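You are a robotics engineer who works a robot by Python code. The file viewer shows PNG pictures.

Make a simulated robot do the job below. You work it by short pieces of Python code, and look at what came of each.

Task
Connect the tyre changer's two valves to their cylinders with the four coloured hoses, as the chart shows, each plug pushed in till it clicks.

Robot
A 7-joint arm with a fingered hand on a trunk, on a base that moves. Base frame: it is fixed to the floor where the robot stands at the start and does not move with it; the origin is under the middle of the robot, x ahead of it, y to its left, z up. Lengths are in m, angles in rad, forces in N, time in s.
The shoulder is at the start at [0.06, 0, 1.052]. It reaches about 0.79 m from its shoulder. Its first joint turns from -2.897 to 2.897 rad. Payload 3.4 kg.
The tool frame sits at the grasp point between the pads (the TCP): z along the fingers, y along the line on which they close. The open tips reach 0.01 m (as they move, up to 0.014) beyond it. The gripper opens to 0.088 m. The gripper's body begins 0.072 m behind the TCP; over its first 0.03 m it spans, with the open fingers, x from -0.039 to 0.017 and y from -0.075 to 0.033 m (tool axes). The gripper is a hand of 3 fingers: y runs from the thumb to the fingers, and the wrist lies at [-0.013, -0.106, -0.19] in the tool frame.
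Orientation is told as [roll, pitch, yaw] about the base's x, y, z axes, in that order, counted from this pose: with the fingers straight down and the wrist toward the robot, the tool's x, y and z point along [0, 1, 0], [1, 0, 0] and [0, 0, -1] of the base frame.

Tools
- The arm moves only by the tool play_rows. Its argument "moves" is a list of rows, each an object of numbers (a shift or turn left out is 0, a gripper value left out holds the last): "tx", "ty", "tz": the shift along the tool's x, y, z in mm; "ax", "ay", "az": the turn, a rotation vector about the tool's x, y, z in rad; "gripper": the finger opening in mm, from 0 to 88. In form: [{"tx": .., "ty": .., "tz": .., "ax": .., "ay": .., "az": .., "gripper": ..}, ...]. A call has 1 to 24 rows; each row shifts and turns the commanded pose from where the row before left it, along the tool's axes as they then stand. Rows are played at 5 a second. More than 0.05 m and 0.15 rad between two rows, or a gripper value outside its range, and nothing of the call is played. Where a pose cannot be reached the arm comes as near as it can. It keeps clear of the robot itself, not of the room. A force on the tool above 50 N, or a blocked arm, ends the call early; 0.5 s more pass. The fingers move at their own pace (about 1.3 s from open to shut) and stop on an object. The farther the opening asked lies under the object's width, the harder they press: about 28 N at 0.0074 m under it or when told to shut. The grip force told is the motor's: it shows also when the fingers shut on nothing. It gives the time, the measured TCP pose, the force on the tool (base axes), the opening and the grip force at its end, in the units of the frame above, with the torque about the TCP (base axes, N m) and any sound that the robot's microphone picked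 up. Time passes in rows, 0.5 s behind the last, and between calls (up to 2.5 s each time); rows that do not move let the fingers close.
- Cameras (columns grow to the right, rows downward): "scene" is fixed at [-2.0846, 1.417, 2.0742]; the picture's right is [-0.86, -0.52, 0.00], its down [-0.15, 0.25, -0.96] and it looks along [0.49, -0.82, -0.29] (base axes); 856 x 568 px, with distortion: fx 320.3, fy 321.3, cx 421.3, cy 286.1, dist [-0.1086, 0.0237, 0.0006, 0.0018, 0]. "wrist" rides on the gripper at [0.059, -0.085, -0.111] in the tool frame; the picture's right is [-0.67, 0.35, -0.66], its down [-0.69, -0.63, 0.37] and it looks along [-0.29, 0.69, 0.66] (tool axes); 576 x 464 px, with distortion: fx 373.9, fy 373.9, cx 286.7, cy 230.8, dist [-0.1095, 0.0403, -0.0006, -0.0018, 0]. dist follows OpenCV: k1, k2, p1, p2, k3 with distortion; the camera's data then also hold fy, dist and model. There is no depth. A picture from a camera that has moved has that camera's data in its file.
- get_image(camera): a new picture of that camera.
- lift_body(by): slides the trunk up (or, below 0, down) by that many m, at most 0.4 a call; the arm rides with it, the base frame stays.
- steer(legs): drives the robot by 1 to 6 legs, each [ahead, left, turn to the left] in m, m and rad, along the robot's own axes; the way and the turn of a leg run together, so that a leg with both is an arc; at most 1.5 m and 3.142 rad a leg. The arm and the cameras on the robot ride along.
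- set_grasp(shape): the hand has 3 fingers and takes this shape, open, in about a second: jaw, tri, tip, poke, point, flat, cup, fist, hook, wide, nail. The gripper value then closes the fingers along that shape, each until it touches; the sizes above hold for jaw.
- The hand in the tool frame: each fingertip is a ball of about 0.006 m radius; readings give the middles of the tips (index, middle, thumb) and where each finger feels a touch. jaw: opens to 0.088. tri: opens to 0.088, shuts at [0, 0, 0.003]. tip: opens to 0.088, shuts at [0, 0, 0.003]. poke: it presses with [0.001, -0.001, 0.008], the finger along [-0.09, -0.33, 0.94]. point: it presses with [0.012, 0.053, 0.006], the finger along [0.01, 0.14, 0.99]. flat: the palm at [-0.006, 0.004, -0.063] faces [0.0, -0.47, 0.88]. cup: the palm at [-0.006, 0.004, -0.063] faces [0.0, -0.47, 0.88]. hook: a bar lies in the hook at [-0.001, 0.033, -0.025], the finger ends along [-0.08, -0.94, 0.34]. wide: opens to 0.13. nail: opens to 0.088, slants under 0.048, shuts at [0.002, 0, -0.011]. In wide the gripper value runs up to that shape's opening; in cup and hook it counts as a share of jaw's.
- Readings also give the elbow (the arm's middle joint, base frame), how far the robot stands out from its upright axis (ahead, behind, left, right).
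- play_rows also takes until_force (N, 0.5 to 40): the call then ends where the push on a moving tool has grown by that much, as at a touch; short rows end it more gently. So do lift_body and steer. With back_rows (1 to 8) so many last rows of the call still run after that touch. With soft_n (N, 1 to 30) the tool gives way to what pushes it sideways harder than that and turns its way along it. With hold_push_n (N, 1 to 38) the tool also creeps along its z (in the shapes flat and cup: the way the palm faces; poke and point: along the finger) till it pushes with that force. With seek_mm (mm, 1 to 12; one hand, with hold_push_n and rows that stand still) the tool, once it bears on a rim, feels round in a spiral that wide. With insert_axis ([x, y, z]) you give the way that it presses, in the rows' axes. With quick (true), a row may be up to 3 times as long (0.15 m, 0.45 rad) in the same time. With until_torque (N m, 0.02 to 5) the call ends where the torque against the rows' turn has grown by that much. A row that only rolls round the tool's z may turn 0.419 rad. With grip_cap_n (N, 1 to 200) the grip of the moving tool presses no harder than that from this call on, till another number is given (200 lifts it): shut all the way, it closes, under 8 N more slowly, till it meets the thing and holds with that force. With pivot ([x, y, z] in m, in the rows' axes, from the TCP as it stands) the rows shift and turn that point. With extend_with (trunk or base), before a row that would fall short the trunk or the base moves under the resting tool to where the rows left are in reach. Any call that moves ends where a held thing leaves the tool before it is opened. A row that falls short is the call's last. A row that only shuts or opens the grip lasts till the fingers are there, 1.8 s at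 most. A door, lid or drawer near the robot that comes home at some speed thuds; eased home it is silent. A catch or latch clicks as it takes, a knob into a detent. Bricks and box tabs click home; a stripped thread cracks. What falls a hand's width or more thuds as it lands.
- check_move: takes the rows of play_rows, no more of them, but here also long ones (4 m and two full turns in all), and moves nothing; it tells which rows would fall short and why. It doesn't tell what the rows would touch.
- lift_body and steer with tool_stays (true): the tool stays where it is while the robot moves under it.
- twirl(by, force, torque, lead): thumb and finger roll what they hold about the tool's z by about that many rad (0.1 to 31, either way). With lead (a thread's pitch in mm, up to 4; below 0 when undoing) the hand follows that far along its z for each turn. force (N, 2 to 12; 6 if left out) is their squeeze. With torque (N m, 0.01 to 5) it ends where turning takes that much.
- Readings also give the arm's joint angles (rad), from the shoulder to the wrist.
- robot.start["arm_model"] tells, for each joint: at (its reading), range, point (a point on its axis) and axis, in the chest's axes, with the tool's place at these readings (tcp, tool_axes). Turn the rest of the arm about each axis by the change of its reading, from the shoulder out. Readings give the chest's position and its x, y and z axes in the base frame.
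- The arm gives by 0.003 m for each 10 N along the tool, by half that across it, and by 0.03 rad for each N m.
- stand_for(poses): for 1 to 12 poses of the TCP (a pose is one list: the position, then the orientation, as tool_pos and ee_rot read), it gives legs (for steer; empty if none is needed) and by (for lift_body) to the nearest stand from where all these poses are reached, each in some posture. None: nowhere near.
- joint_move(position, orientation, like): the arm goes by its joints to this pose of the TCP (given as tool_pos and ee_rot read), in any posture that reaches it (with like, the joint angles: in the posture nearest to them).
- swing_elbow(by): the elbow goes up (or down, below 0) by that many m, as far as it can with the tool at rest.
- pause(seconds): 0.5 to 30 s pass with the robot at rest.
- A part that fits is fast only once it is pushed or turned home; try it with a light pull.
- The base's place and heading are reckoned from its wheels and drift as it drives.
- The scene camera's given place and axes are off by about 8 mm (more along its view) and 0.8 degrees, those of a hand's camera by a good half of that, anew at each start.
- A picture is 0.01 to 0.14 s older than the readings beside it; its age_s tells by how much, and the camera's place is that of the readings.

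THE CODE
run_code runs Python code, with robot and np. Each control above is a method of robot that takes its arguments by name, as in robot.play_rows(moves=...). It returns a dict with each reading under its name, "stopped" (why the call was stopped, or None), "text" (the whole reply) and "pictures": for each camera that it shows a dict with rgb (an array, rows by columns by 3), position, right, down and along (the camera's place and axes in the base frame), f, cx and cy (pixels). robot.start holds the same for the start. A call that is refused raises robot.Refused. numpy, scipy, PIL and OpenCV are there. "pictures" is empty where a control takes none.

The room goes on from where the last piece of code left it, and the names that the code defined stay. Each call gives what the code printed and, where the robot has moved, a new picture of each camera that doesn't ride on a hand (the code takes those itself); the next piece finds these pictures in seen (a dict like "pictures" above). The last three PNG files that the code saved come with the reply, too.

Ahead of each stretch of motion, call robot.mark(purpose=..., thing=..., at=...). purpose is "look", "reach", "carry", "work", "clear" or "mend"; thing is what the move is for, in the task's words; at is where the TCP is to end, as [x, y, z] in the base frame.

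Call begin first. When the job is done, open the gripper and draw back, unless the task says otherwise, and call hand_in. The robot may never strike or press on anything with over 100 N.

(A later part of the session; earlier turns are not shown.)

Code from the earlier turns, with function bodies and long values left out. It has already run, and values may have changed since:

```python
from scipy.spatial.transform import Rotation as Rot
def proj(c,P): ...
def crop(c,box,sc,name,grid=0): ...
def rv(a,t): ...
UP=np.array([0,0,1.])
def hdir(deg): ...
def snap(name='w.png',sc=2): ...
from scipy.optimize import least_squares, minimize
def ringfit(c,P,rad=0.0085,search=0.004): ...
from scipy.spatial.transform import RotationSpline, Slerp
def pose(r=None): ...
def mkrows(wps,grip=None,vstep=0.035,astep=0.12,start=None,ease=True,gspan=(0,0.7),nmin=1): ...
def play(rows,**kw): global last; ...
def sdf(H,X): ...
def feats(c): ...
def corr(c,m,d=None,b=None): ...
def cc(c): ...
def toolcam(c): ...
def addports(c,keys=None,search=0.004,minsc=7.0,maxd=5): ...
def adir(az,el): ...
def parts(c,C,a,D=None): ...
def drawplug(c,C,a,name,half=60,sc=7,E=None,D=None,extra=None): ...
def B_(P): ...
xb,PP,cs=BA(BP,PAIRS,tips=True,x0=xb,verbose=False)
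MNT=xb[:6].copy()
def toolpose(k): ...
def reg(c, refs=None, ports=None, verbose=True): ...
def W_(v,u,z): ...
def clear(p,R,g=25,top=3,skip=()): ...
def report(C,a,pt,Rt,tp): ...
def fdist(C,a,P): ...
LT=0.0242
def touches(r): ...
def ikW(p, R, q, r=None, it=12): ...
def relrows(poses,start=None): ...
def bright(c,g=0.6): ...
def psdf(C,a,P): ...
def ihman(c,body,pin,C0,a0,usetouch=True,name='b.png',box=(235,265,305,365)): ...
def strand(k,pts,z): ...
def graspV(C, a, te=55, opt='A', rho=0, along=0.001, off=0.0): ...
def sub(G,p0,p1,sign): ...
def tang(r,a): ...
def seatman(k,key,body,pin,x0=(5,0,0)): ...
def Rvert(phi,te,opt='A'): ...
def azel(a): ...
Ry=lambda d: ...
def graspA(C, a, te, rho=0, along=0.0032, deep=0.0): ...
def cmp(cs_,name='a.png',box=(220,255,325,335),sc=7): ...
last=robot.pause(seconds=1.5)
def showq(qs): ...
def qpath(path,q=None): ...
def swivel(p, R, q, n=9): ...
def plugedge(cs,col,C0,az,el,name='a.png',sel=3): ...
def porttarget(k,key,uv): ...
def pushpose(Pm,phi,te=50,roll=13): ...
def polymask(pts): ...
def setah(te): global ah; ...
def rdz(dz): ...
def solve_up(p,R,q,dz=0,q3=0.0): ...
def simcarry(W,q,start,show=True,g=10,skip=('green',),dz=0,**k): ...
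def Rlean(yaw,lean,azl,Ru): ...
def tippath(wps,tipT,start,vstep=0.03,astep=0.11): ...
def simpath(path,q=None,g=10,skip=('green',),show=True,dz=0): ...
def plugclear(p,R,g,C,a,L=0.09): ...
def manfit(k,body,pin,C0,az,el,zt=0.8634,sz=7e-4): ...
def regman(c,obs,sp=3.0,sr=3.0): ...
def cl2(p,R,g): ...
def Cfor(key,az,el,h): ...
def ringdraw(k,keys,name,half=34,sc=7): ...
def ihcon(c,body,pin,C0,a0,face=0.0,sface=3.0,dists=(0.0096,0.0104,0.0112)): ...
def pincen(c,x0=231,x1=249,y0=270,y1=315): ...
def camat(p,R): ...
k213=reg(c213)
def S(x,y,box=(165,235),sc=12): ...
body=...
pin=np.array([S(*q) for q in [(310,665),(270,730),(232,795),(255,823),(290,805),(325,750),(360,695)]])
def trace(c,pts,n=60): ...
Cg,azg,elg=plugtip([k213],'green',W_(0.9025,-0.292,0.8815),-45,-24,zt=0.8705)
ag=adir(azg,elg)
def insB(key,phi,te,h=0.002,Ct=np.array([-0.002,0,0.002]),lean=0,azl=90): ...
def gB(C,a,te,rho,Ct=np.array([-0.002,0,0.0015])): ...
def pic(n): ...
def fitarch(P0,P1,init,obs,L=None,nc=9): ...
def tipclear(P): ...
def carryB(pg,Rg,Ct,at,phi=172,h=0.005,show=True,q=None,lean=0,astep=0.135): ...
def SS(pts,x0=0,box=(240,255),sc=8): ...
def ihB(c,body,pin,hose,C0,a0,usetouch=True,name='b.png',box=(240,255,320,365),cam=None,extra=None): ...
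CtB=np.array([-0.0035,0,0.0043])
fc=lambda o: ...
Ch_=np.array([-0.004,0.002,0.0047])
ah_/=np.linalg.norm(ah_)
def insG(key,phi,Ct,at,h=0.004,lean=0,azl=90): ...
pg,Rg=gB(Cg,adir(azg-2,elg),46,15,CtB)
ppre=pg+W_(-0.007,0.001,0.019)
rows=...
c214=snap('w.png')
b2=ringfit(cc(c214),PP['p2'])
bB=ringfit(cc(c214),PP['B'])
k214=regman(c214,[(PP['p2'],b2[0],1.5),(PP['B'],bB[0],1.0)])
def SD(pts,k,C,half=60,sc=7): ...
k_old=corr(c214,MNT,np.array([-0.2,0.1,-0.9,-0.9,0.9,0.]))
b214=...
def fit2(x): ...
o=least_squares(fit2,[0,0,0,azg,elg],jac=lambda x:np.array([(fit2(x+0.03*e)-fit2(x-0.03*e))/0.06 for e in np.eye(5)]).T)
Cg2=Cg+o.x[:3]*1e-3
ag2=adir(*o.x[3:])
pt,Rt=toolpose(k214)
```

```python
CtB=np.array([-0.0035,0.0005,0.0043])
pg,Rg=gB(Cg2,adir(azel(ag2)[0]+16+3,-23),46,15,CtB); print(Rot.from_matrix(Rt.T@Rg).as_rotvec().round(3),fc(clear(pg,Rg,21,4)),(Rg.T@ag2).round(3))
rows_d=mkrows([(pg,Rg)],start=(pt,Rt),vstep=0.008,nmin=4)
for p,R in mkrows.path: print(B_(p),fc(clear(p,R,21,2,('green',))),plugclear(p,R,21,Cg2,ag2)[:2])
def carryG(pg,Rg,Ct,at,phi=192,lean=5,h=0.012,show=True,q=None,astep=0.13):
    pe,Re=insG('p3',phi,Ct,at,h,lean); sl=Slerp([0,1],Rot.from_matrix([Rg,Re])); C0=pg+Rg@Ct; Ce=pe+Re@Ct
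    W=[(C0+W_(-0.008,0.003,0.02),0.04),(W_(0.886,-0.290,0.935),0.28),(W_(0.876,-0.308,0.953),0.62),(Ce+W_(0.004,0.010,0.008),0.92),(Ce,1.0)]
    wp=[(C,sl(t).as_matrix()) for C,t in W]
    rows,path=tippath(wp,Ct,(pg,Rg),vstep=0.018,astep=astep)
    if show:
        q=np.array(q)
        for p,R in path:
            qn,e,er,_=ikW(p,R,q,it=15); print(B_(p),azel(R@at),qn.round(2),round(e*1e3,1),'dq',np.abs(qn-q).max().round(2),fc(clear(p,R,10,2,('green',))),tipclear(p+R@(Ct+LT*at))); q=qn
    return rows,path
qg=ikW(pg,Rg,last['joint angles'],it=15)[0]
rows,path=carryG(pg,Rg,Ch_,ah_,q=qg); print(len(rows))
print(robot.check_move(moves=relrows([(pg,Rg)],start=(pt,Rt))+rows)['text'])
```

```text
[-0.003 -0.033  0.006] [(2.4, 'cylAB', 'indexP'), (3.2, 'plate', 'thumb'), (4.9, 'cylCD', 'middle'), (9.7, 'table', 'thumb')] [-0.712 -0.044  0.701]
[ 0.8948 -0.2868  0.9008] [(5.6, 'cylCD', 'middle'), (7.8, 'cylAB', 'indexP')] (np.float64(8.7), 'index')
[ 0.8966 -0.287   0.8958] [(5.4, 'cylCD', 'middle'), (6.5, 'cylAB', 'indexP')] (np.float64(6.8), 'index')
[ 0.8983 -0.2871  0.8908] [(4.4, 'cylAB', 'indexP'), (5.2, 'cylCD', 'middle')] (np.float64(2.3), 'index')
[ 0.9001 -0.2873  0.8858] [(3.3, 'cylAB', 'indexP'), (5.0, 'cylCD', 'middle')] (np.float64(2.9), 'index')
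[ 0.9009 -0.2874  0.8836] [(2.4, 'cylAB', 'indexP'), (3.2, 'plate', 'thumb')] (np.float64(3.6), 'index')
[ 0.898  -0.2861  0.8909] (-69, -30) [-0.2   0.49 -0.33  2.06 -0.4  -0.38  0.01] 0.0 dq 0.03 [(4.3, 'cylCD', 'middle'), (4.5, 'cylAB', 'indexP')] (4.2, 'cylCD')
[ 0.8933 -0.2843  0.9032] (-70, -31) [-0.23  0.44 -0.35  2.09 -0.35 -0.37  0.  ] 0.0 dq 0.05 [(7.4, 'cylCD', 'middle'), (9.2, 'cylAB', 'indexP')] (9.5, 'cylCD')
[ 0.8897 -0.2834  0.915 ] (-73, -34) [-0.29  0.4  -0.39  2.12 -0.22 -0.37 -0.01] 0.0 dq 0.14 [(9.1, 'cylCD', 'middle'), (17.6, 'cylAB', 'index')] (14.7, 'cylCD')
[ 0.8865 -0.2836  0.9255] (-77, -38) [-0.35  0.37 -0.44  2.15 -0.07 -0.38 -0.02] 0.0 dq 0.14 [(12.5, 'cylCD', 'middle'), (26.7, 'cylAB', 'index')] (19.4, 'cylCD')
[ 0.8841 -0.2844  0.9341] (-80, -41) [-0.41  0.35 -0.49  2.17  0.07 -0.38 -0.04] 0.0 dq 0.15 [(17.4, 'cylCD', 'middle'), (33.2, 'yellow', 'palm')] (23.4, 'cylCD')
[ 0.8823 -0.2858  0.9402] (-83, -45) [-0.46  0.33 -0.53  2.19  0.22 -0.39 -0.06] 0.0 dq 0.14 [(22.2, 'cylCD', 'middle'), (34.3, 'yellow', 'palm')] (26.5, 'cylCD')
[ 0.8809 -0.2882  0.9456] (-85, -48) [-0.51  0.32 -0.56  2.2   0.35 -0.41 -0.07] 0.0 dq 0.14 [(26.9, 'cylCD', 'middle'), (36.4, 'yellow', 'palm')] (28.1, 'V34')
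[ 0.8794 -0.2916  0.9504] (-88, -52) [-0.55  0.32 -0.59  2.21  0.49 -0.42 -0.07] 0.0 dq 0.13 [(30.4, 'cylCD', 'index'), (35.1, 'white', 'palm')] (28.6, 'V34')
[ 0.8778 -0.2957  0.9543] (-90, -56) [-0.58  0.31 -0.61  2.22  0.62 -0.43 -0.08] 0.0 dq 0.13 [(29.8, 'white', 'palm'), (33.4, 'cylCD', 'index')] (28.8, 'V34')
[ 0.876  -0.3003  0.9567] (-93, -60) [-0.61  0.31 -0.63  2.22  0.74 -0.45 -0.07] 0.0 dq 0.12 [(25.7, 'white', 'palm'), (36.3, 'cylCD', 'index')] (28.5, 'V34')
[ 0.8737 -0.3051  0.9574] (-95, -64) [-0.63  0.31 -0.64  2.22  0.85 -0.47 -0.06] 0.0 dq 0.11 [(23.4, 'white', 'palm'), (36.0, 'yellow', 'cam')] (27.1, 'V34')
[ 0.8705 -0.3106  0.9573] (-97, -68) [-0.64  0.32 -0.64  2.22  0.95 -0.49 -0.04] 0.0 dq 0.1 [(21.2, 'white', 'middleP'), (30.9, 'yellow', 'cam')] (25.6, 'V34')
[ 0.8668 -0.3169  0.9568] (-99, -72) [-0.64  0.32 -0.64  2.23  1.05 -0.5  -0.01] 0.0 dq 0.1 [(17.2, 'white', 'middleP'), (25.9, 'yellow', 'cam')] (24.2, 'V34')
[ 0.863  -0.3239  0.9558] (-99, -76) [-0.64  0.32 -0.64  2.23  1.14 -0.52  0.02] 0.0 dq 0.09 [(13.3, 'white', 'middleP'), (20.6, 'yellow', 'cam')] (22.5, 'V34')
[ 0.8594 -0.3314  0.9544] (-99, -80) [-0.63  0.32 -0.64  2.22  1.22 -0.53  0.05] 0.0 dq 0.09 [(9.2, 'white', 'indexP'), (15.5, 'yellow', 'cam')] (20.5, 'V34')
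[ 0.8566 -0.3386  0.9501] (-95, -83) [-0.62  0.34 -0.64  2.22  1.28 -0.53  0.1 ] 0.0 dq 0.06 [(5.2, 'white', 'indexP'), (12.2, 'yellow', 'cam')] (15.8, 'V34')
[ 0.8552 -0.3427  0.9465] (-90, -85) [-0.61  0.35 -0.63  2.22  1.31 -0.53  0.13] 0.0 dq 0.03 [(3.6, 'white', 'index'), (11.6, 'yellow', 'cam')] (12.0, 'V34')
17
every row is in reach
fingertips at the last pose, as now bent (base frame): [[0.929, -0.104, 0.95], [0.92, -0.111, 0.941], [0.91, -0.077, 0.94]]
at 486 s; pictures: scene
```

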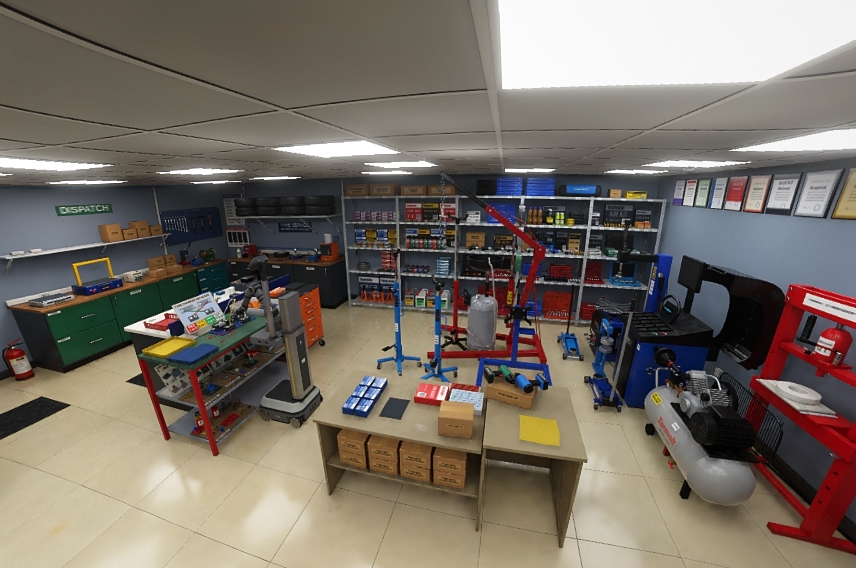

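```python
play(rows_d)
c215=snap('w.png')
t=toolcam(c215); drawplug(t,CtB,Rg.T@ag2,'a.png',half=50,sc=8); print(touches(last))
```

```text
stopped None
time_s 487.1
tool_pos [0.944, -0.0269, 0.8838]
ee_rot [-0.387, -0.239, 0.645]
contact_force [-0.3, 0.2, 0.2]
moment [0.0, 0.0, -0.01]
finger_gap 0.0218
grasp_force 0.1
fingertips [[0.0052, 0.0157, 0.0027], [-0.0093, 0.0155, 0.0023], [0.0, -0.018, 0.0025]]
joint angles [-0.188, 0.515, -0.319, 2.035, -0.422, -0.386, 0.012]
elbow [0.58, -0.0686, 1.2627]
   joints allow a turn about the tool's z of: [0.873, -0.175]
   robot x, y, heading: [0.3829, -0.1507, 0.276]
   chest position: [0.3798, -0.1465, 1.0549]
[None, None, None]
at 487 s; pictures: scene, w.png, a.png
```

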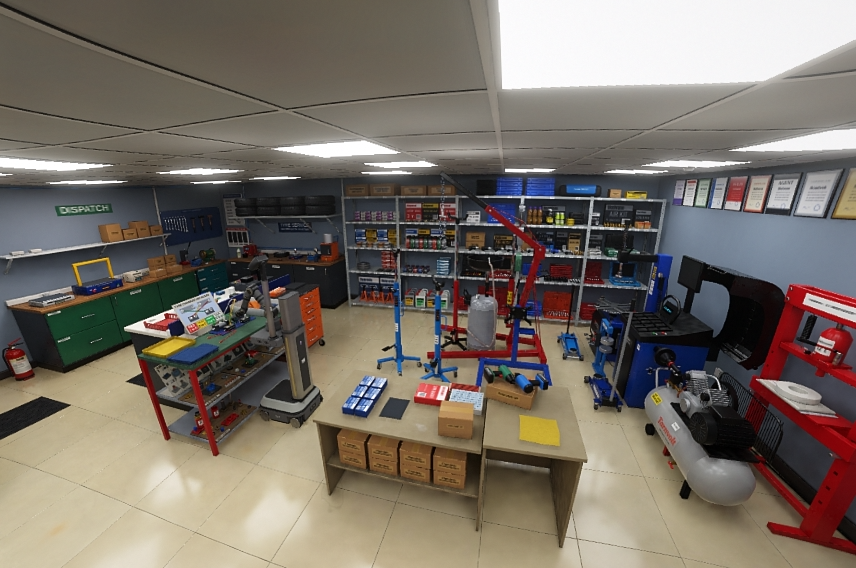

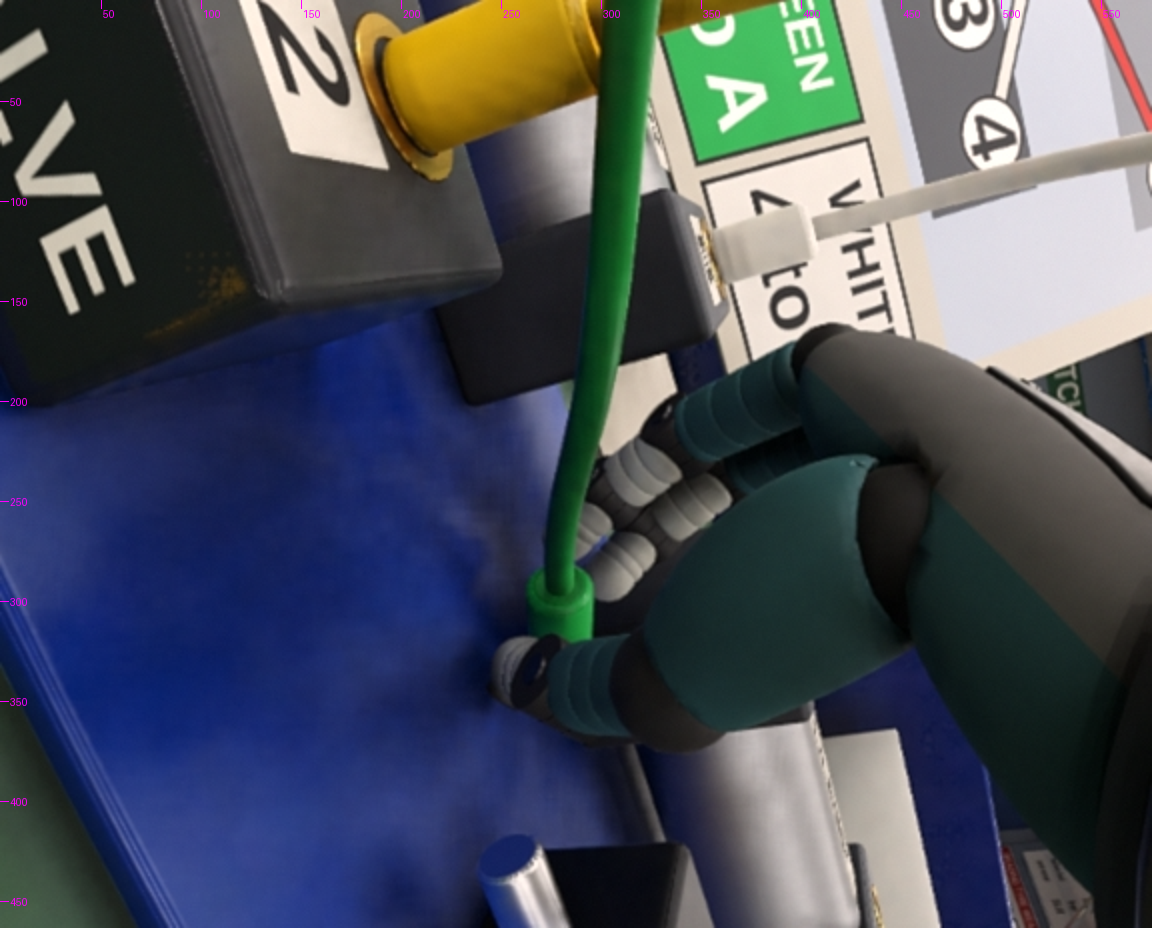

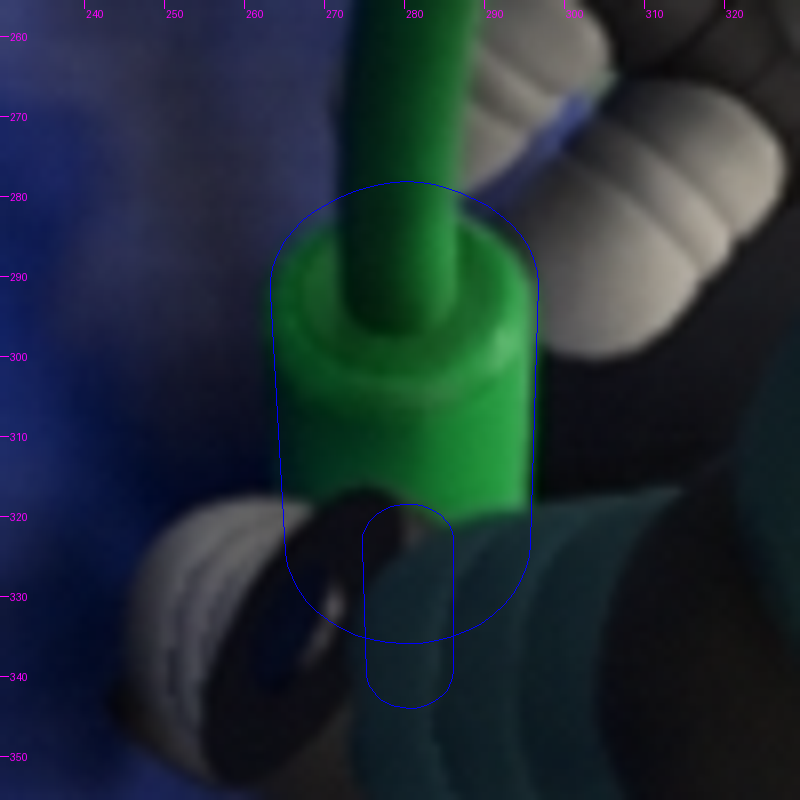

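```python
b2=ringfit(cc(c215),PP['p2']); bB=ringfit(cc(c215),PP['B']); print(b2,bB)
k214['kp'],k214['de']=feats(cc(c214)); 
k215=reg(c215,refs=[k214])
k215b=regman(c215,[(PP['p2'],b2[0],1.5),(PP['B'],bB[0],2.0)])
b215=SD([(268,300),(285,255),(325,222),(470,215),(510,248),(535,300),(535,400),(533,505),(272,400),(280,490)],t,CtB,50,8)
h215=SD([(339,150),(340,215),(466,150),(460,205)],t,CtB,50,8)
for k in (k215,k215b):
    p_,R_=toolpose(k); print('pred',(R_.T@(Cg2-p_)*1e3).round(1),sdf(parts(k,Cg2,ag2)[0],b215).round(1))
r215=ihB(c215,b215,[],h215,CtB,Rg.T@ag2,usetouch=False,name='a.png',extra=lambda C,a:(a-Rg.T@ag2)/0.05)
```

```text
(array([203.09836358,  48.85629908]), np.float64(8.759005126925116), np.float64(10.313039817893637)) (array([355.43291172, 127.85548717]), np.float64(6.621064325396862), np.float64(6.931275794092405))
reg [-1.5 -0.4 -0.2 -0.9  1.  -2.3] [144] 0 tool [ 0.9447 -0.0265  0.8837] read [ 0.944  -0.0269  0.8838]
d [-2.4 -1.3  0.4  0.1  0.  -0.8] res [-0.1 -0.3  0.3  0.8] tool-read [-0.2 -0.1  0.6]
pred [-4.9  0.1  4.8] [ 1.5  1.7  1.5  0.6 -0.5 -1.2 -1.  -0.8  1.5  1.1]
pred [-4.5  0.9  5.7] [ 0.2 -0.  -0.3 -0.2 -0.6  0.   0.4  0.5  0.5  0.2]
C [-3.6 -0.9  3.8] a [-0.713 -0.029  0.701] te 44.5 z0 0.2 tip [-20.9  -1.6  20.7] res [-0.   0.3  0. ] rms 0.42 sd [0.6 0.9 1.1 2.5 1.1]
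at 487 s; pictures: a.png
```

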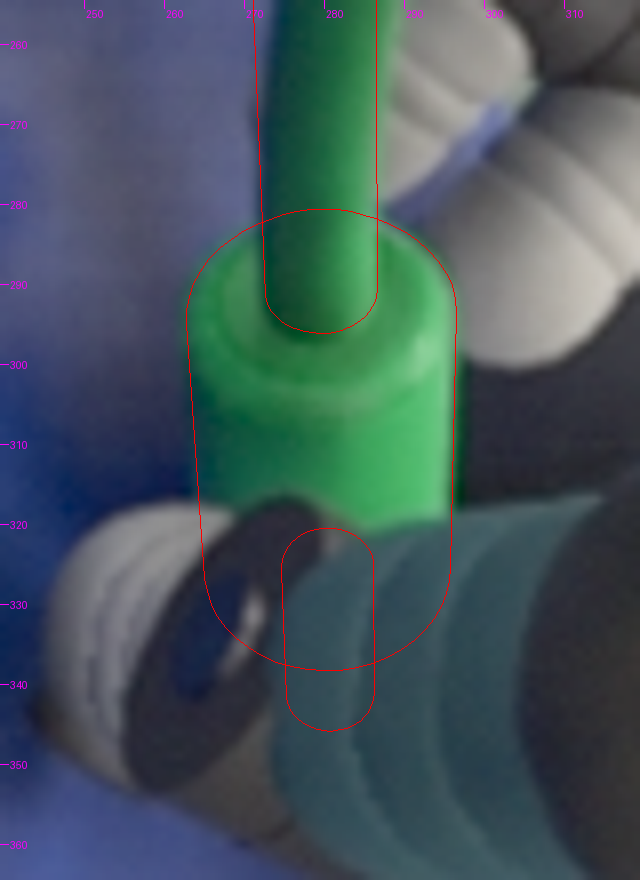

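```python
play([dict(gripper=0)],grip_cap_n=22)
c216=snap('w.png'); print(touches(last))
crop(bright(c216),(240,255,320,365),8,'a.png',10)
```

```text
stopped None
time_s 488.3
tool_pos [0.944, -0.027, 0.8838]
ee_rot [-0.387, -0.239, 0.645]
contact_force [0.5, 0.0, -0.6]
moment [-0.01, 0.02, 0.0]
finger_gap 0.0089
grasp_force 22.2
fingertips [[0.0035, 0.0101, 0.0031], [-0.0101, 0.0101, 0.0027], [0.0003, -0.0091, 0.0018]]
joint angles [-0.188, 0.515, -0.319, 2.035, -0.422, -0.386, 0.012]
elbow [0.58, -0.0686, 1.2627]
   mean force: [-0.19, 0.02, 0.16]
   touch: [[0.0034, 0.0065, 0.0029], [-0.0074, 0.0066, 0.0044], [-0.0001, -0.0053, 0.002]]
   joints allow a turn about the tool's z of: [0.873, -0.175]
   robot x, y, heading: [0.3829, -0.1507, 0.276]
   chest position: [0.3798, -0.1465, 1.0549]
[[0.0034, 0.0065, 0.0029], [-0.0074, 0.0066, 0.0044], [-0.0001, -0.0053, 0.002]]
at 488 s; pictures: scene, w.png, a.png
```

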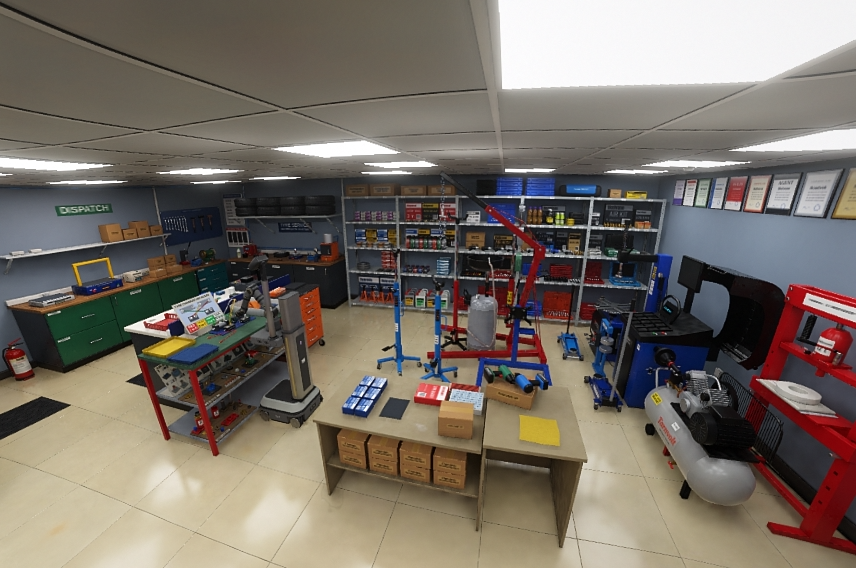

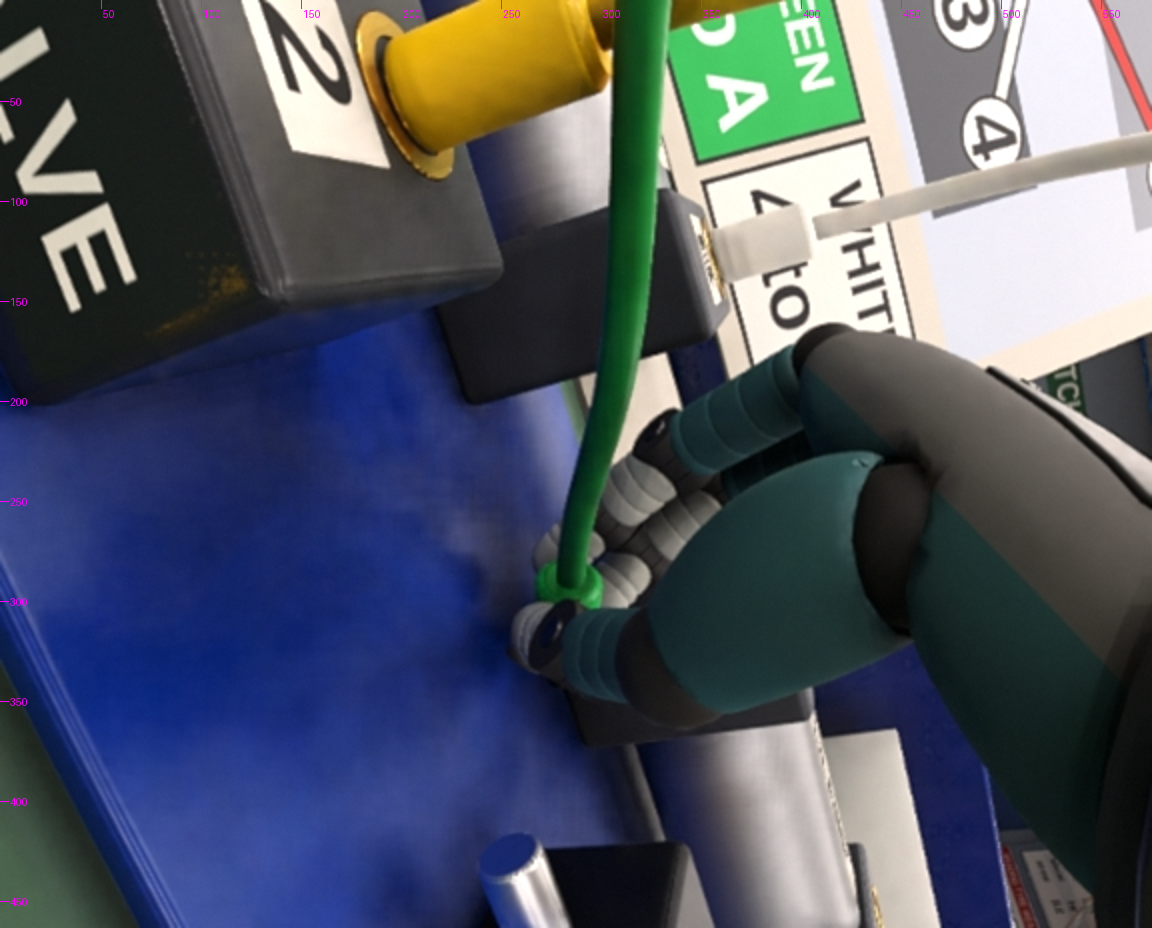

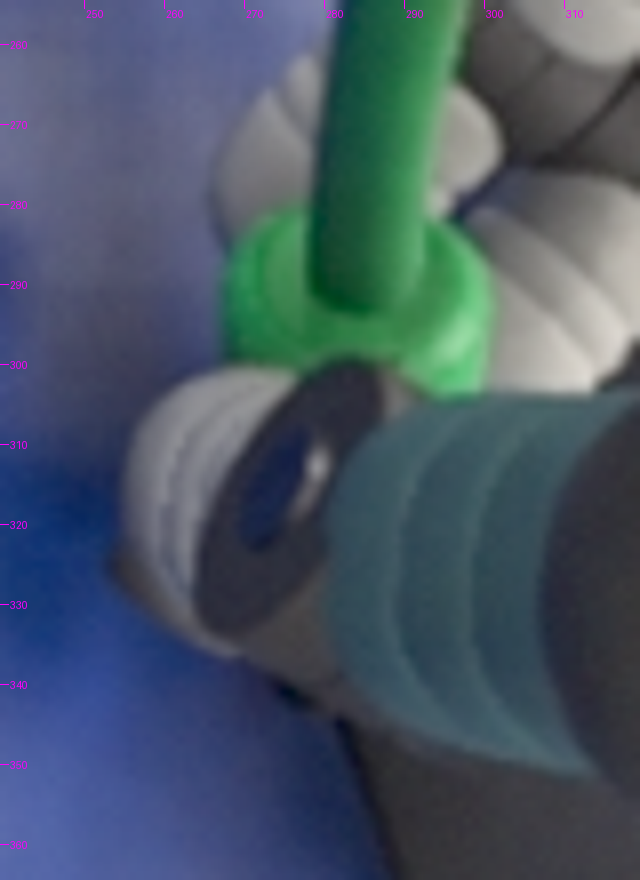

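```python
r216=ihB(c216,SS([(220,330),(222,280),(245,232),(290,207),(440,213),(475,248),(496,300),(490,385)]),[],SS([(322,100),(308,220),(452,100),(430,200)]),np.array([-0.004,0.001,0.0045]),np.array([-0.68,-0.05,0.73]),name='a.png',extra=lambda C,a:[(fdist(C,a,P)-d)/7e-4 for P,d in zip(np.array(c216['r']['fingertips']),(0.0106,0.0106,0.0100))])
report(*r216,np.zeros(3),np.eye(3),last['fingertips'])
pt,Rt=toolpose(k215b)
Ch_=r216[0].copy(); ah_=r216[1]+np.array([0.03,0,0.02]); ah_/=np.linalg.norm(ah_)
rows,path=carryG(pt,Rt,Ch_,ah_,phi=190,lean=6,h=0.012,q=last['joint angles']); print(len(rows))
```

```text
C [-3.9  0.6  3.1] a [-0.658 -0.05   0.751] te 48.8 z0 -1.4 tip [-19.9  -0.6  21.3] res [ 1.8 -0.2 -0. ] rms 0.93 sd [0.3 0.3 0.4 4.3 1.5]
 tool C [-3.9  0.6  3.1] a [-0.658 -0.05   0.751] t_eff 48.8
   index along -5.4 dist 10.8 deep 5.6
   middle along 3.3 dist 10.8 deep -4.9
   thumb along -3.3 dist 10.2 deep 2.3
[ 0.8967 -0.2848  0.8921] (-65, -29) [-0.2   0.48 -0.33  2.06 -0.4  -0.38  0.01] 0.0 dq 0.04 [(4.0, 'cylAB', 'indexP'), (5.8, 'cylCD', 'middle')] (6.0, 'cylCD')
[ 0.8921 -0.2831  0.9045] (-67, -30) [-0.23  0.43 -0.35  2.09 -0.35 -0.37  0.  ] 0.0 dq 0.05 [(8.4, 'cylAB', 'index'), (9.1, 'cylCD', 'middle')] (11.3, 'cylCD')
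[ 0.8895 -0.2827  0.9158] (-70, -33) [-0.29  0.4  -0.39  2.12 -0.21 -0.37 -0.01] 0.0 dq 0.14 [(9.7, 'cylCD', 'middle'), (17.7, 'cylAB', 'index')] (15.6, 'cylCD')
[ 0.8874 -0.2834  0.9256] (-73, -36) [-0.35  0.37 -0.44  2.15 -0.06 -0.37 -0.02] 0.0 dq 0.14 [(12.0, 'cylCD', 'middle'), (26.7, 'cylAB', 'index')] (19.3, 'cylCD')
[ 0.8857 -0.2847  0.9336] (-76, -40) [-0.4   0.35 -0.48  2.17  0.08 -0.38 -0.03] 0.0 dq 0.15 [(15.7, 'cylCD', 'middle'), (33.5, 'yellow', 'palm')] (22.6, 'cylCD')
[ 0.8843 -0.2864  0.9395] (-80, -43) [-0.46  0.34 -0.53  2.18  0.23 -0.39 -0.05] 0.0 dq 0.15 [(20.1, 'cylCD', 'middle'), (34.8, 'yellow', 'palm')] (25.5, 'cylCD')
[ 0.8828 -0.289   0.9448] (-82, -47) [-0.51  0.33 -0.56  2.19  0.37 -0.4  -0.06] 0.0 dq 0.14 [(24.9, 'cylCD', 'middle'), (37.0, 'yellow', 'palm')] (28.3, 'cylCD')
[ 0.8813 -0.2925  0.9497] (-85, -50) [-0.55  0.33 -0.6   2.2   0.51 -0.41 -0.06] 0.0 dq 0.14 [(28.3, 'cylCD', 'index'), (33.5, 'white', 'palm')] (29.0, 'V34')
[ 0.8797 -0.2967  0.9535] (-88, -54) [-0.59  0.32 -0.62  2.2   0.64 -0.42 -0.07] 0.0 dq 0.13 [(27.9, 'white', 'palm'), (31.5, 'cylCD', 'index')] (29.2, 'V34')
[ 0.8777 -0.3014  0.9559] (-90, -58) [-0.62  0.32 -0.64  2.2   0.77 -0.43 -0.07] 0.0 dq 0.13 [(23.7, 'white', 'palm'), (34.6, 'cylCD', 'index')] (28.8, 'V34')
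[ 0.8754 -0.3062  0.9566] (-93, -62) [-0.64  0.32 -0.65  2.21  0.89 -0.45 -0.06] 0.0 dq 0.12 [(21.3, 'white', 'palm'), (31.4, 'yellow', 'cam')] (27.3, 'V34')
[ 0.8722 -0.3117  0.9565] (-95, -66) [-0.65  0.33 -0.66  2.21  1.   -0.46 -0.04] 0.0 dq 0.11 [(19.6, 'white', 'middleP'), (26.0, 'yellow', 'cam')] (25.8, 'V34')
[ 0.8684 -0.3181  0.956 ] (-96, -70) [-0.65  0.33 -0.66  2.21  1.1  -0.48 -0.02] 0.0 dq 0.1 [(16.1, 'white', 'middleP'), (20.6, 'yellow', 'cam')] (24.4, 'V34')
[ 0.8645 -0.325   0.955 ] (-97, -75) [-0.65  0.33 -0.66  2.21  1.2  -0.49  0.01] 0.0 dq 0.1 [(12.5, 'white', 'middleP'), (15.2, 'yellow', 'cam')] (22.6, 'V34')
[ 0.8608 -0.3325  0.9535] (-97, -79) [-0.65  0.33 -0.66  2.2   1.29 -0.5   0.03] 0.0 dq 0.09 [(7.6, 'white', 'indexP'), (10.1, 'yellow', 'cam')] (20.6, 'V34')
[ 0.858  -0.3397  0.9492] (-94, -82) [-0.64  0.35 -0.66  2.2   1.36 -0.5   0.07] 0.0 dq 0.07 [(4.0, 'white', 'indexP'), (7.5, 'yellow', 'cam')] (15.8, 'V34')
[ 0.8565 -0.3439  0.9455] (-90, -84) [-0.63  0.36 -0.66  2.2   1.39 -0.5   0.1 ] 0.0 dq 0.03 [(2.6, 'white', 'index'), (7.7, 'yellow', 'cam')] (12.0, 'V34')
17
at 488 s; pictures: a.png
```

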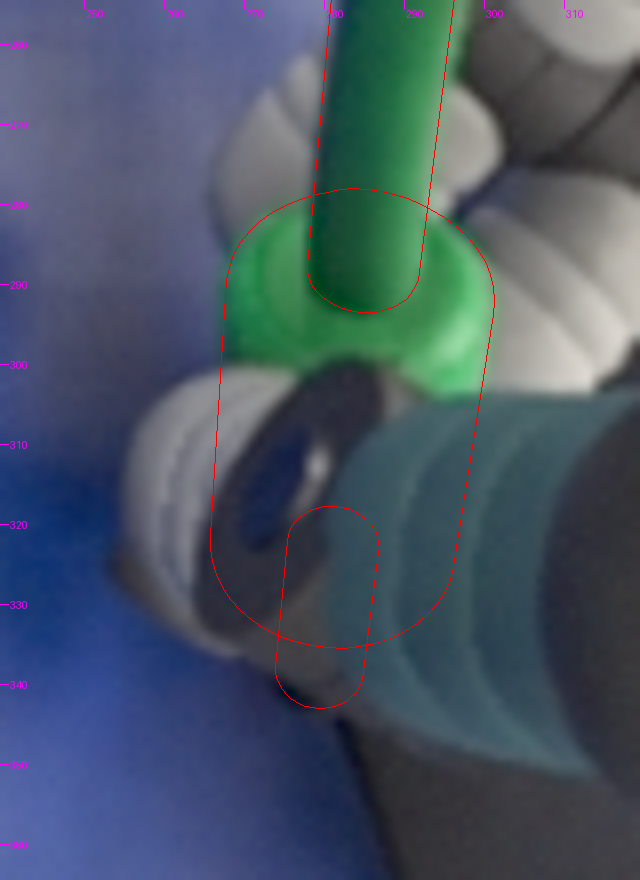

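```python
robot.mark(purpose='carry',thing='green hose: second plug to valve port 3',at=[float(x) for x in path[-1][0]])
play(rows)
c217=snap('w.png')
crop(bright(c217),(240,255,320,375),8,'a.png',10)
```

```text
stopped None
time_s 492.1
tool_pos [0.9199, -0.0941, 0.944]
ee_rot [0.659, -0.154, -1.114]
contact_force [0.6, -0.1, -0.9]
moment [-0.02, -0.02, -0.01]
finger_gap 0.0008
grasp_force 14.6
fingertips [[0.0042, -0.003, 0.0003], [-0.0115, 0.0156, 0.0066], [-0.0037, -0.001, -0.0004]]
joint angles [-0.604, 0.367, -0.632, 2.18, 1.407, -0.496, 0.079]
elbow [0.5269, -0.0515, 1.2884]
   touch: [-, [-0.0102, 0.0133, 0.0059], [-0.0024, 0.0007, 0.0012]]
   joints allow a turn about the tool's z of: [4.887, -6.283]
   robot x, y, heading: [0.3829, -0.1507, 0.276]
   chest position: [0.3798, -0.1464, 1.0549]
at 492 s; pictures: scene, w.png, a.png
```

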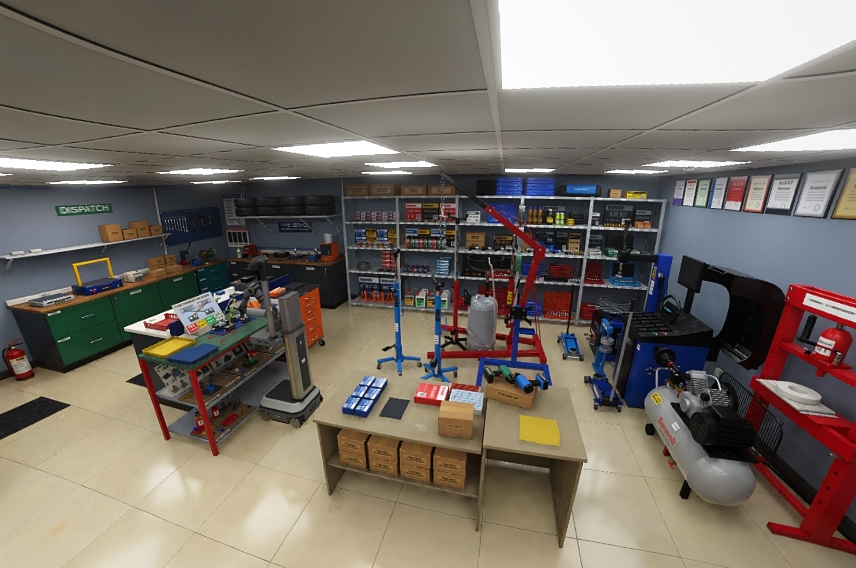

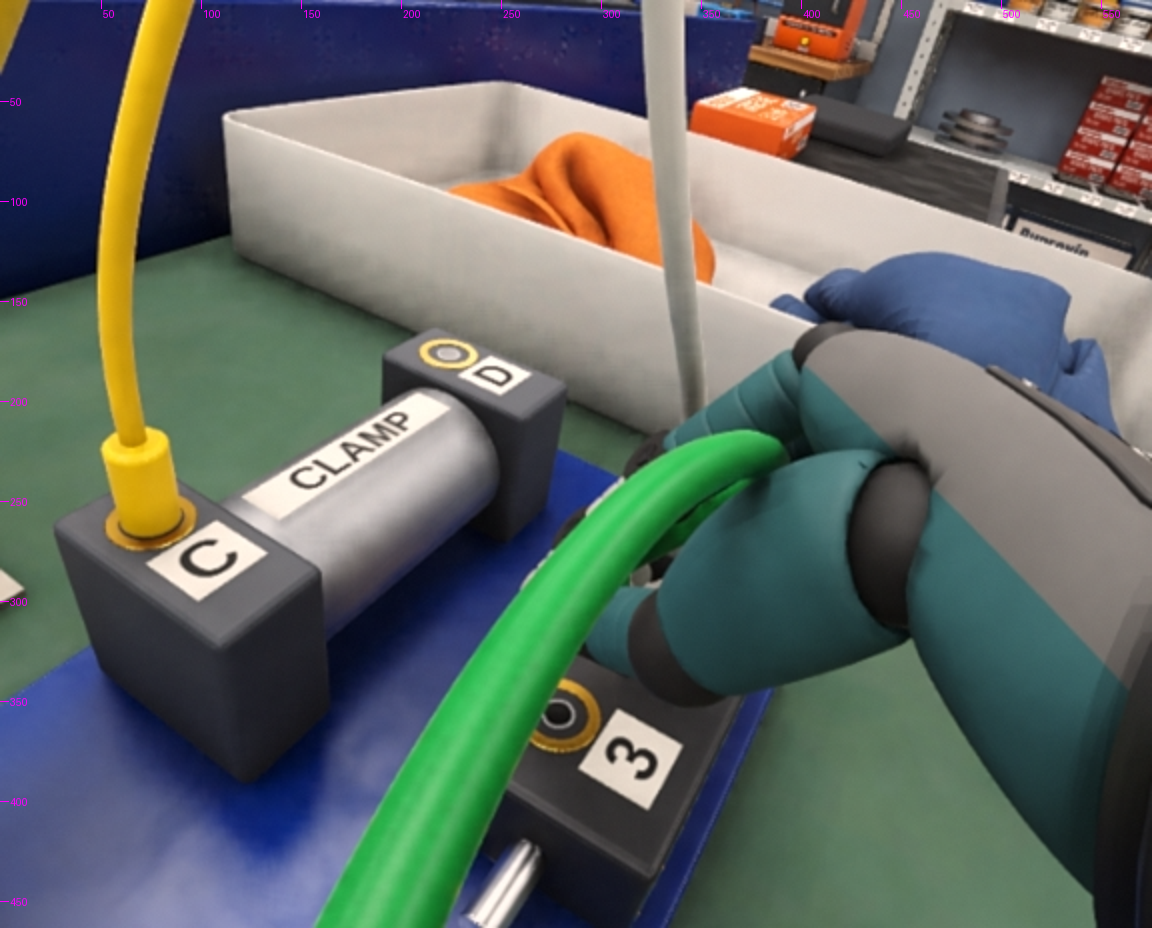

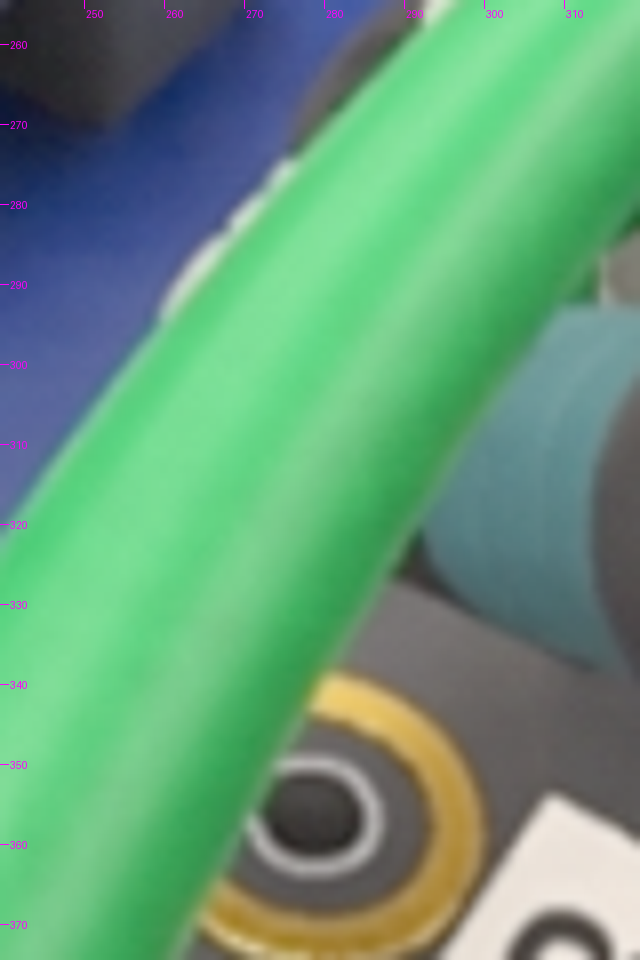

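```python
crop(bright(c217),(250,200,410,350),7,'a.png',10)
crop(seen['scene'],(205,280,275,345),12,'b.png',10)
print(last['text'])
t=toolcam(c217); print(proj(t,np.array(last['fingertips'])).round(1)); print(proj(t,[[-0.0063,0.007,0.0035]]))
k217=regman(c217,[(PP['p3'],ringfit(cc(c217),PP['p3'])[0],1.0),(PP['D'],ringfit(cc(c217),PP['D'])[0],0.5),(PP['C'],ringfit(cc(c217),PP['C'])[0],1.5)])
print(proj(k217,PP['p3']),B_(k217['position']))
```

```text
time_s: 492.1
tool_pos: [0.9199, -0.0941, 0.944]
ee_rot: [0.659, -0.154, -1.114]
contact_force: [0.6, -0.1, -0.9]
moment: [-0.02, -0.02, -0.01]
finger_gap: 0.0008
grasp_force: 14.6
shape: jaw
fingertips: [[0.0042, -0.003, 0.0003], [-0.0115, 0.0156, 0.0066], [-0.0037, -0.001, -0.0004]]
touch: [-, [-0.0102, 0.0133, 0.0059], [-0.0024, 0.0007, 0.0012]]
joint angles: [-0.604, 0.367, -0.632, 2.18, 1.407, -0.496, 0.079]
elbow: [0.5269, -0.0515, 1.2884]
joints allow a turn about the tool's z of: [4.887, -6.283]
trunk travel left (down, up): [-0.528, 0.062]
robot x, y, heading: [0.3829, -0.1507, 0.276]
stands out: [0.547, 0.273, 0.261, 0.277]
chest position: [0.3798, -0.1464, 1.0549]
chest axes: [[0.9613, 0.2757, 0.0002], [-0.2757, 0.9613, -0.0006], [-0.0004, 0.0005, 1.0]]
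[[270.8 298.9]
 [300.4 293.5]
 [286.6 306.9]]
[[291.11007569 298.68640093]]
d [ 1.8 -1.  -4.3 -6.6 -3.   4.2] res [-1.3  0.7 -1.1 -3.1  4.3  5.3] tool-read [ 1.9 -2.6 -1.7]
[278.12527158 357.33549525] [ 0.8212 -0.2442  1.0536]
at 492 s; pictures: a.png, b.png
```

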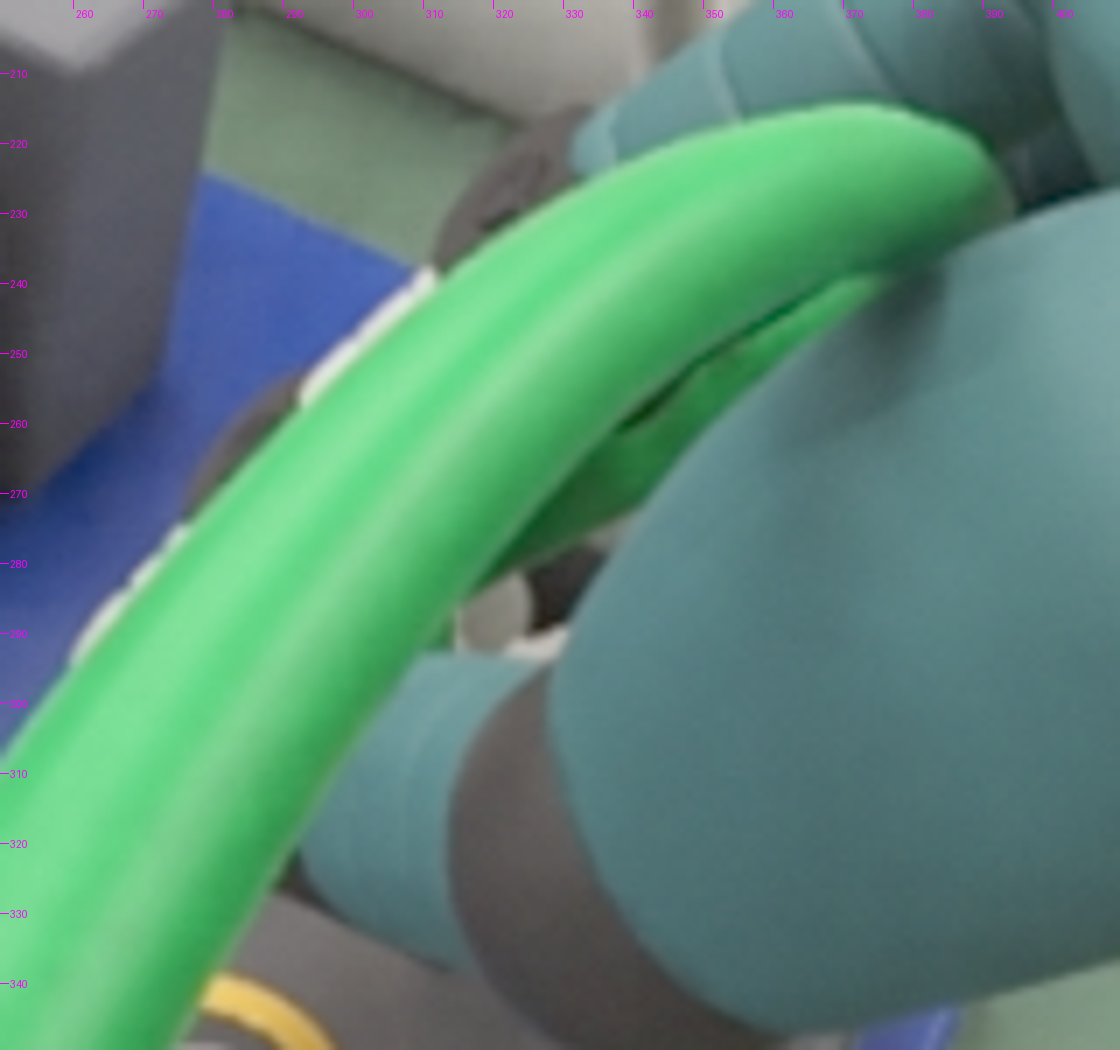

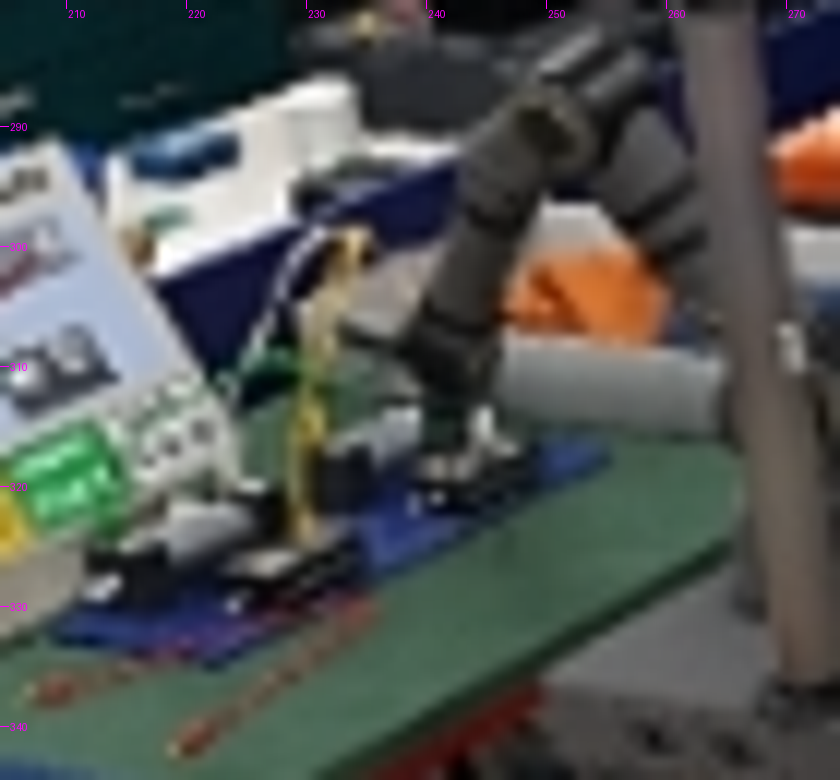

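```python
Cz=np.array([-0.0034,0.0095,0.0025]); az_=np.array([-0.03,0,1.]); az_/=np.linalg.norm(az_)
drawplug(toolcam(c217),Cz,az_,'a.png',half=60,sc=7)
pt,Rt=pose(); print(B_(pt+Rt@(Cz+LT*az_)),azel(Rt@az_))
def insZ(key,yaz,Ct,at,h,lean=0,azl=90):
    y=hdir(yaz+16); R=np.c_[np.cross(y,-UP),y,-UP]; a=R@at; ax=np.cross(a,-UP); R=Rot.from_rotvec(ax/(np.linalg.norm(ax)+1e-12)*np.arccos(-a[2])).as_matrix()@R
    if lean: R=rv(np.cross(UP,hdir(azl+16)),np.radians(lean))@R
    return PP[key]+h*UP-R@(Ct+LT*at),R
for yaz in (-40,-20,0,20):
  for lean,azl in ((0,90),(10,90),(10,135),(10,180),(20,135)):
    p,R=insZ('p3',yaz,Cz,az_,0.005,lean,azl); qq,cost=solve_up(p,R,[0.1,0.3,0,2.0,0.3,-0.5,0.0]); print(yaz,lean,azl,qq.round(2),round(cost,6),fc(clear(p,R,10,3,('green','V34'))))
```

```text
[ 0.8735 -0.3545  0.9221] (-2, -53)
-40 0 90 [ 0.11  0.3   0.    1.94  2.33 -0.45 -1.88] 0.0 [(-11.5, 'white', 'palm'), (3.5, 'yellow', 'cam'), (25.9, 'w4plug', 'middle')]
-40 10 90 [ 0.01  0.33  0.    1.96  2.   -0.58 -1.58] 0.0 [(3.2, 'white', 'palm'), (4.2, 'yellow', 'cam'), (32.1, 'sp34', 'thumb')]
-40 10 135 [ 0.04  0.27  0.    2.08  1.74 -0.46 -1.26] 0.0 [(6.3, 'white', 'palm'), (20.3, 'yellow', 'cam'), (30.6, 'w4plug', 'middle')]
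-40 10 180 [ 0.12  0.24  0.    2.12  1.71 -0.3  -1.21] 0.0 [(3.5, 'white', 'palm'), (25.3, 'w4plug', 'middle'), (28.7, 'yellow', 'cam')]
-40 20 135 [-0.02  0.28  0.    2.19  1.3  -0.61 -0.8 ] 0.0 [(21.2, 'white', 'middleP'), (26.5, 'sp34', 'thumb'), (35.6, 'w4plug', 'middle')]
-20 0 90 [ 0.21  0.27  0.    1.99 -0.24  0.25  0.36] 0.0 [(-14.7, 'white', 'palm'), (29.6, 'w4plug', 'middle'), (35.3, 'cylCD', 'index')]
-20 10 90 [ 0.11  0.27  0.    2.02 -0.98  0.31  1.06] 0.0 [(0.2, 'white', 'palm'), (34.2, 'sp34', 'thumb'), (34.8, 'cylCD', 'index')]
-20 10 135 [ 0.15  0.23  0.    2.13  1.53 -0.17 -1.43] 0.0 [(2.8, 'white', 'palm'), (33.2, 'sp34', 'thumb'), (33.5, 'w4plug', 'middle')]
-20 10 180 [ 0.23  0.22  0.    2.16  0.31 -0.05 -0.18] 0.0 [(0.1, 'white', 'palm'), (29.1, 'w4plug', 'middle'), (34.6, 'sp34', 'thumb')]
-20 20 135 [ 0.09  0.22  0.    2.25  0.84 -0.39 -0.73] 0.0 [(21.0, 'white', 'palm'), (28.6, 'sp34', 'thumb'), (37.3, 'w4plug', 'middle')]
0 0 90 [ 0.32  0.3   0.    1.95  0.67  0.35 -0.88] 0.0 [(-17.3, 'white', 'palm'), (31.6, 'w4plug', 'middle'), (36.2, 'cylCD', 'middle')]
0 10 90 [ 0.22  0.27  0.    1.99  0.09  0.22 -0.35] 0.0 [(-1.7, 'white', 'palm'), (34.9, 'cylCD', 'index'), (35.8, 'sp34', 'index')]
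0 10 135 [ 0.27  0.23  0.    2.1   1.25  0.13 -1.5 ] 0.0 [(-0.3, 'white', 'palm'), (34.5, 'w4plug', 'middle'), (36.3, 'sp34', 'index')]
0 10 180 [ 0.35  0.25  0.    2.11  1.58  0.28 -1.81] 0.0 [(-3.4, 'white', 'palm'), (31.6, 'w4plug', 'middle'), (37.6, 'sp34', 'thumb')]
0 20 135 [ 0.22  0.2   0.    2.24 -0.1  -0.21 -0.19] 0.0 [(17.9, 'white', 'palm'), (32.6, 'sp34', 'thumb'), (37.7, 'w4plug', 'middle')]
20 0 90 [ 0.4   0.38  0.    1.83  0.84  0.62 -1.36] 0.0 [(-18.4, 'white', 'palm'), (32.7, 'w4plug', 'middle'), (35.3, 'cylCD', 'middle')]
20 10 90 [ 0.31  0.33  0.    1.89  0.61  0.45 -1.19] 0.0 [(-5.6, 'white', 'palm'), (34.6, 'cylCD', 'middle'), (35.3, 'sp34', 'index')]
20 10 135 [ 0.36  0.29  0.    1.99  1.07  0.42 -1.67] 0.0 [(-2.4, 'white', 'palm'), (35.5, 'w4plug', 'middle'), (35.7, 'sp34', 'index')]
20 10 180 [ 0.44  0.32  0.    2.   -1.86 -0.55  1.28] 0.0 [(-6.5, 'white', 'palm'), (32.5, 'w4plug', 'middle'), (37.5, 'sp34', 'index')]
20 20 135 [ 0.32  0.23  0.    2.14 -1.46 -0.28  0.8 ] 0.0 [(15.6, 'white', 'palm'), (32.7, 'sp34', 'index'), (38.6, 'w4plug', 'middle')]
at 492 s; pictures: a.png
```

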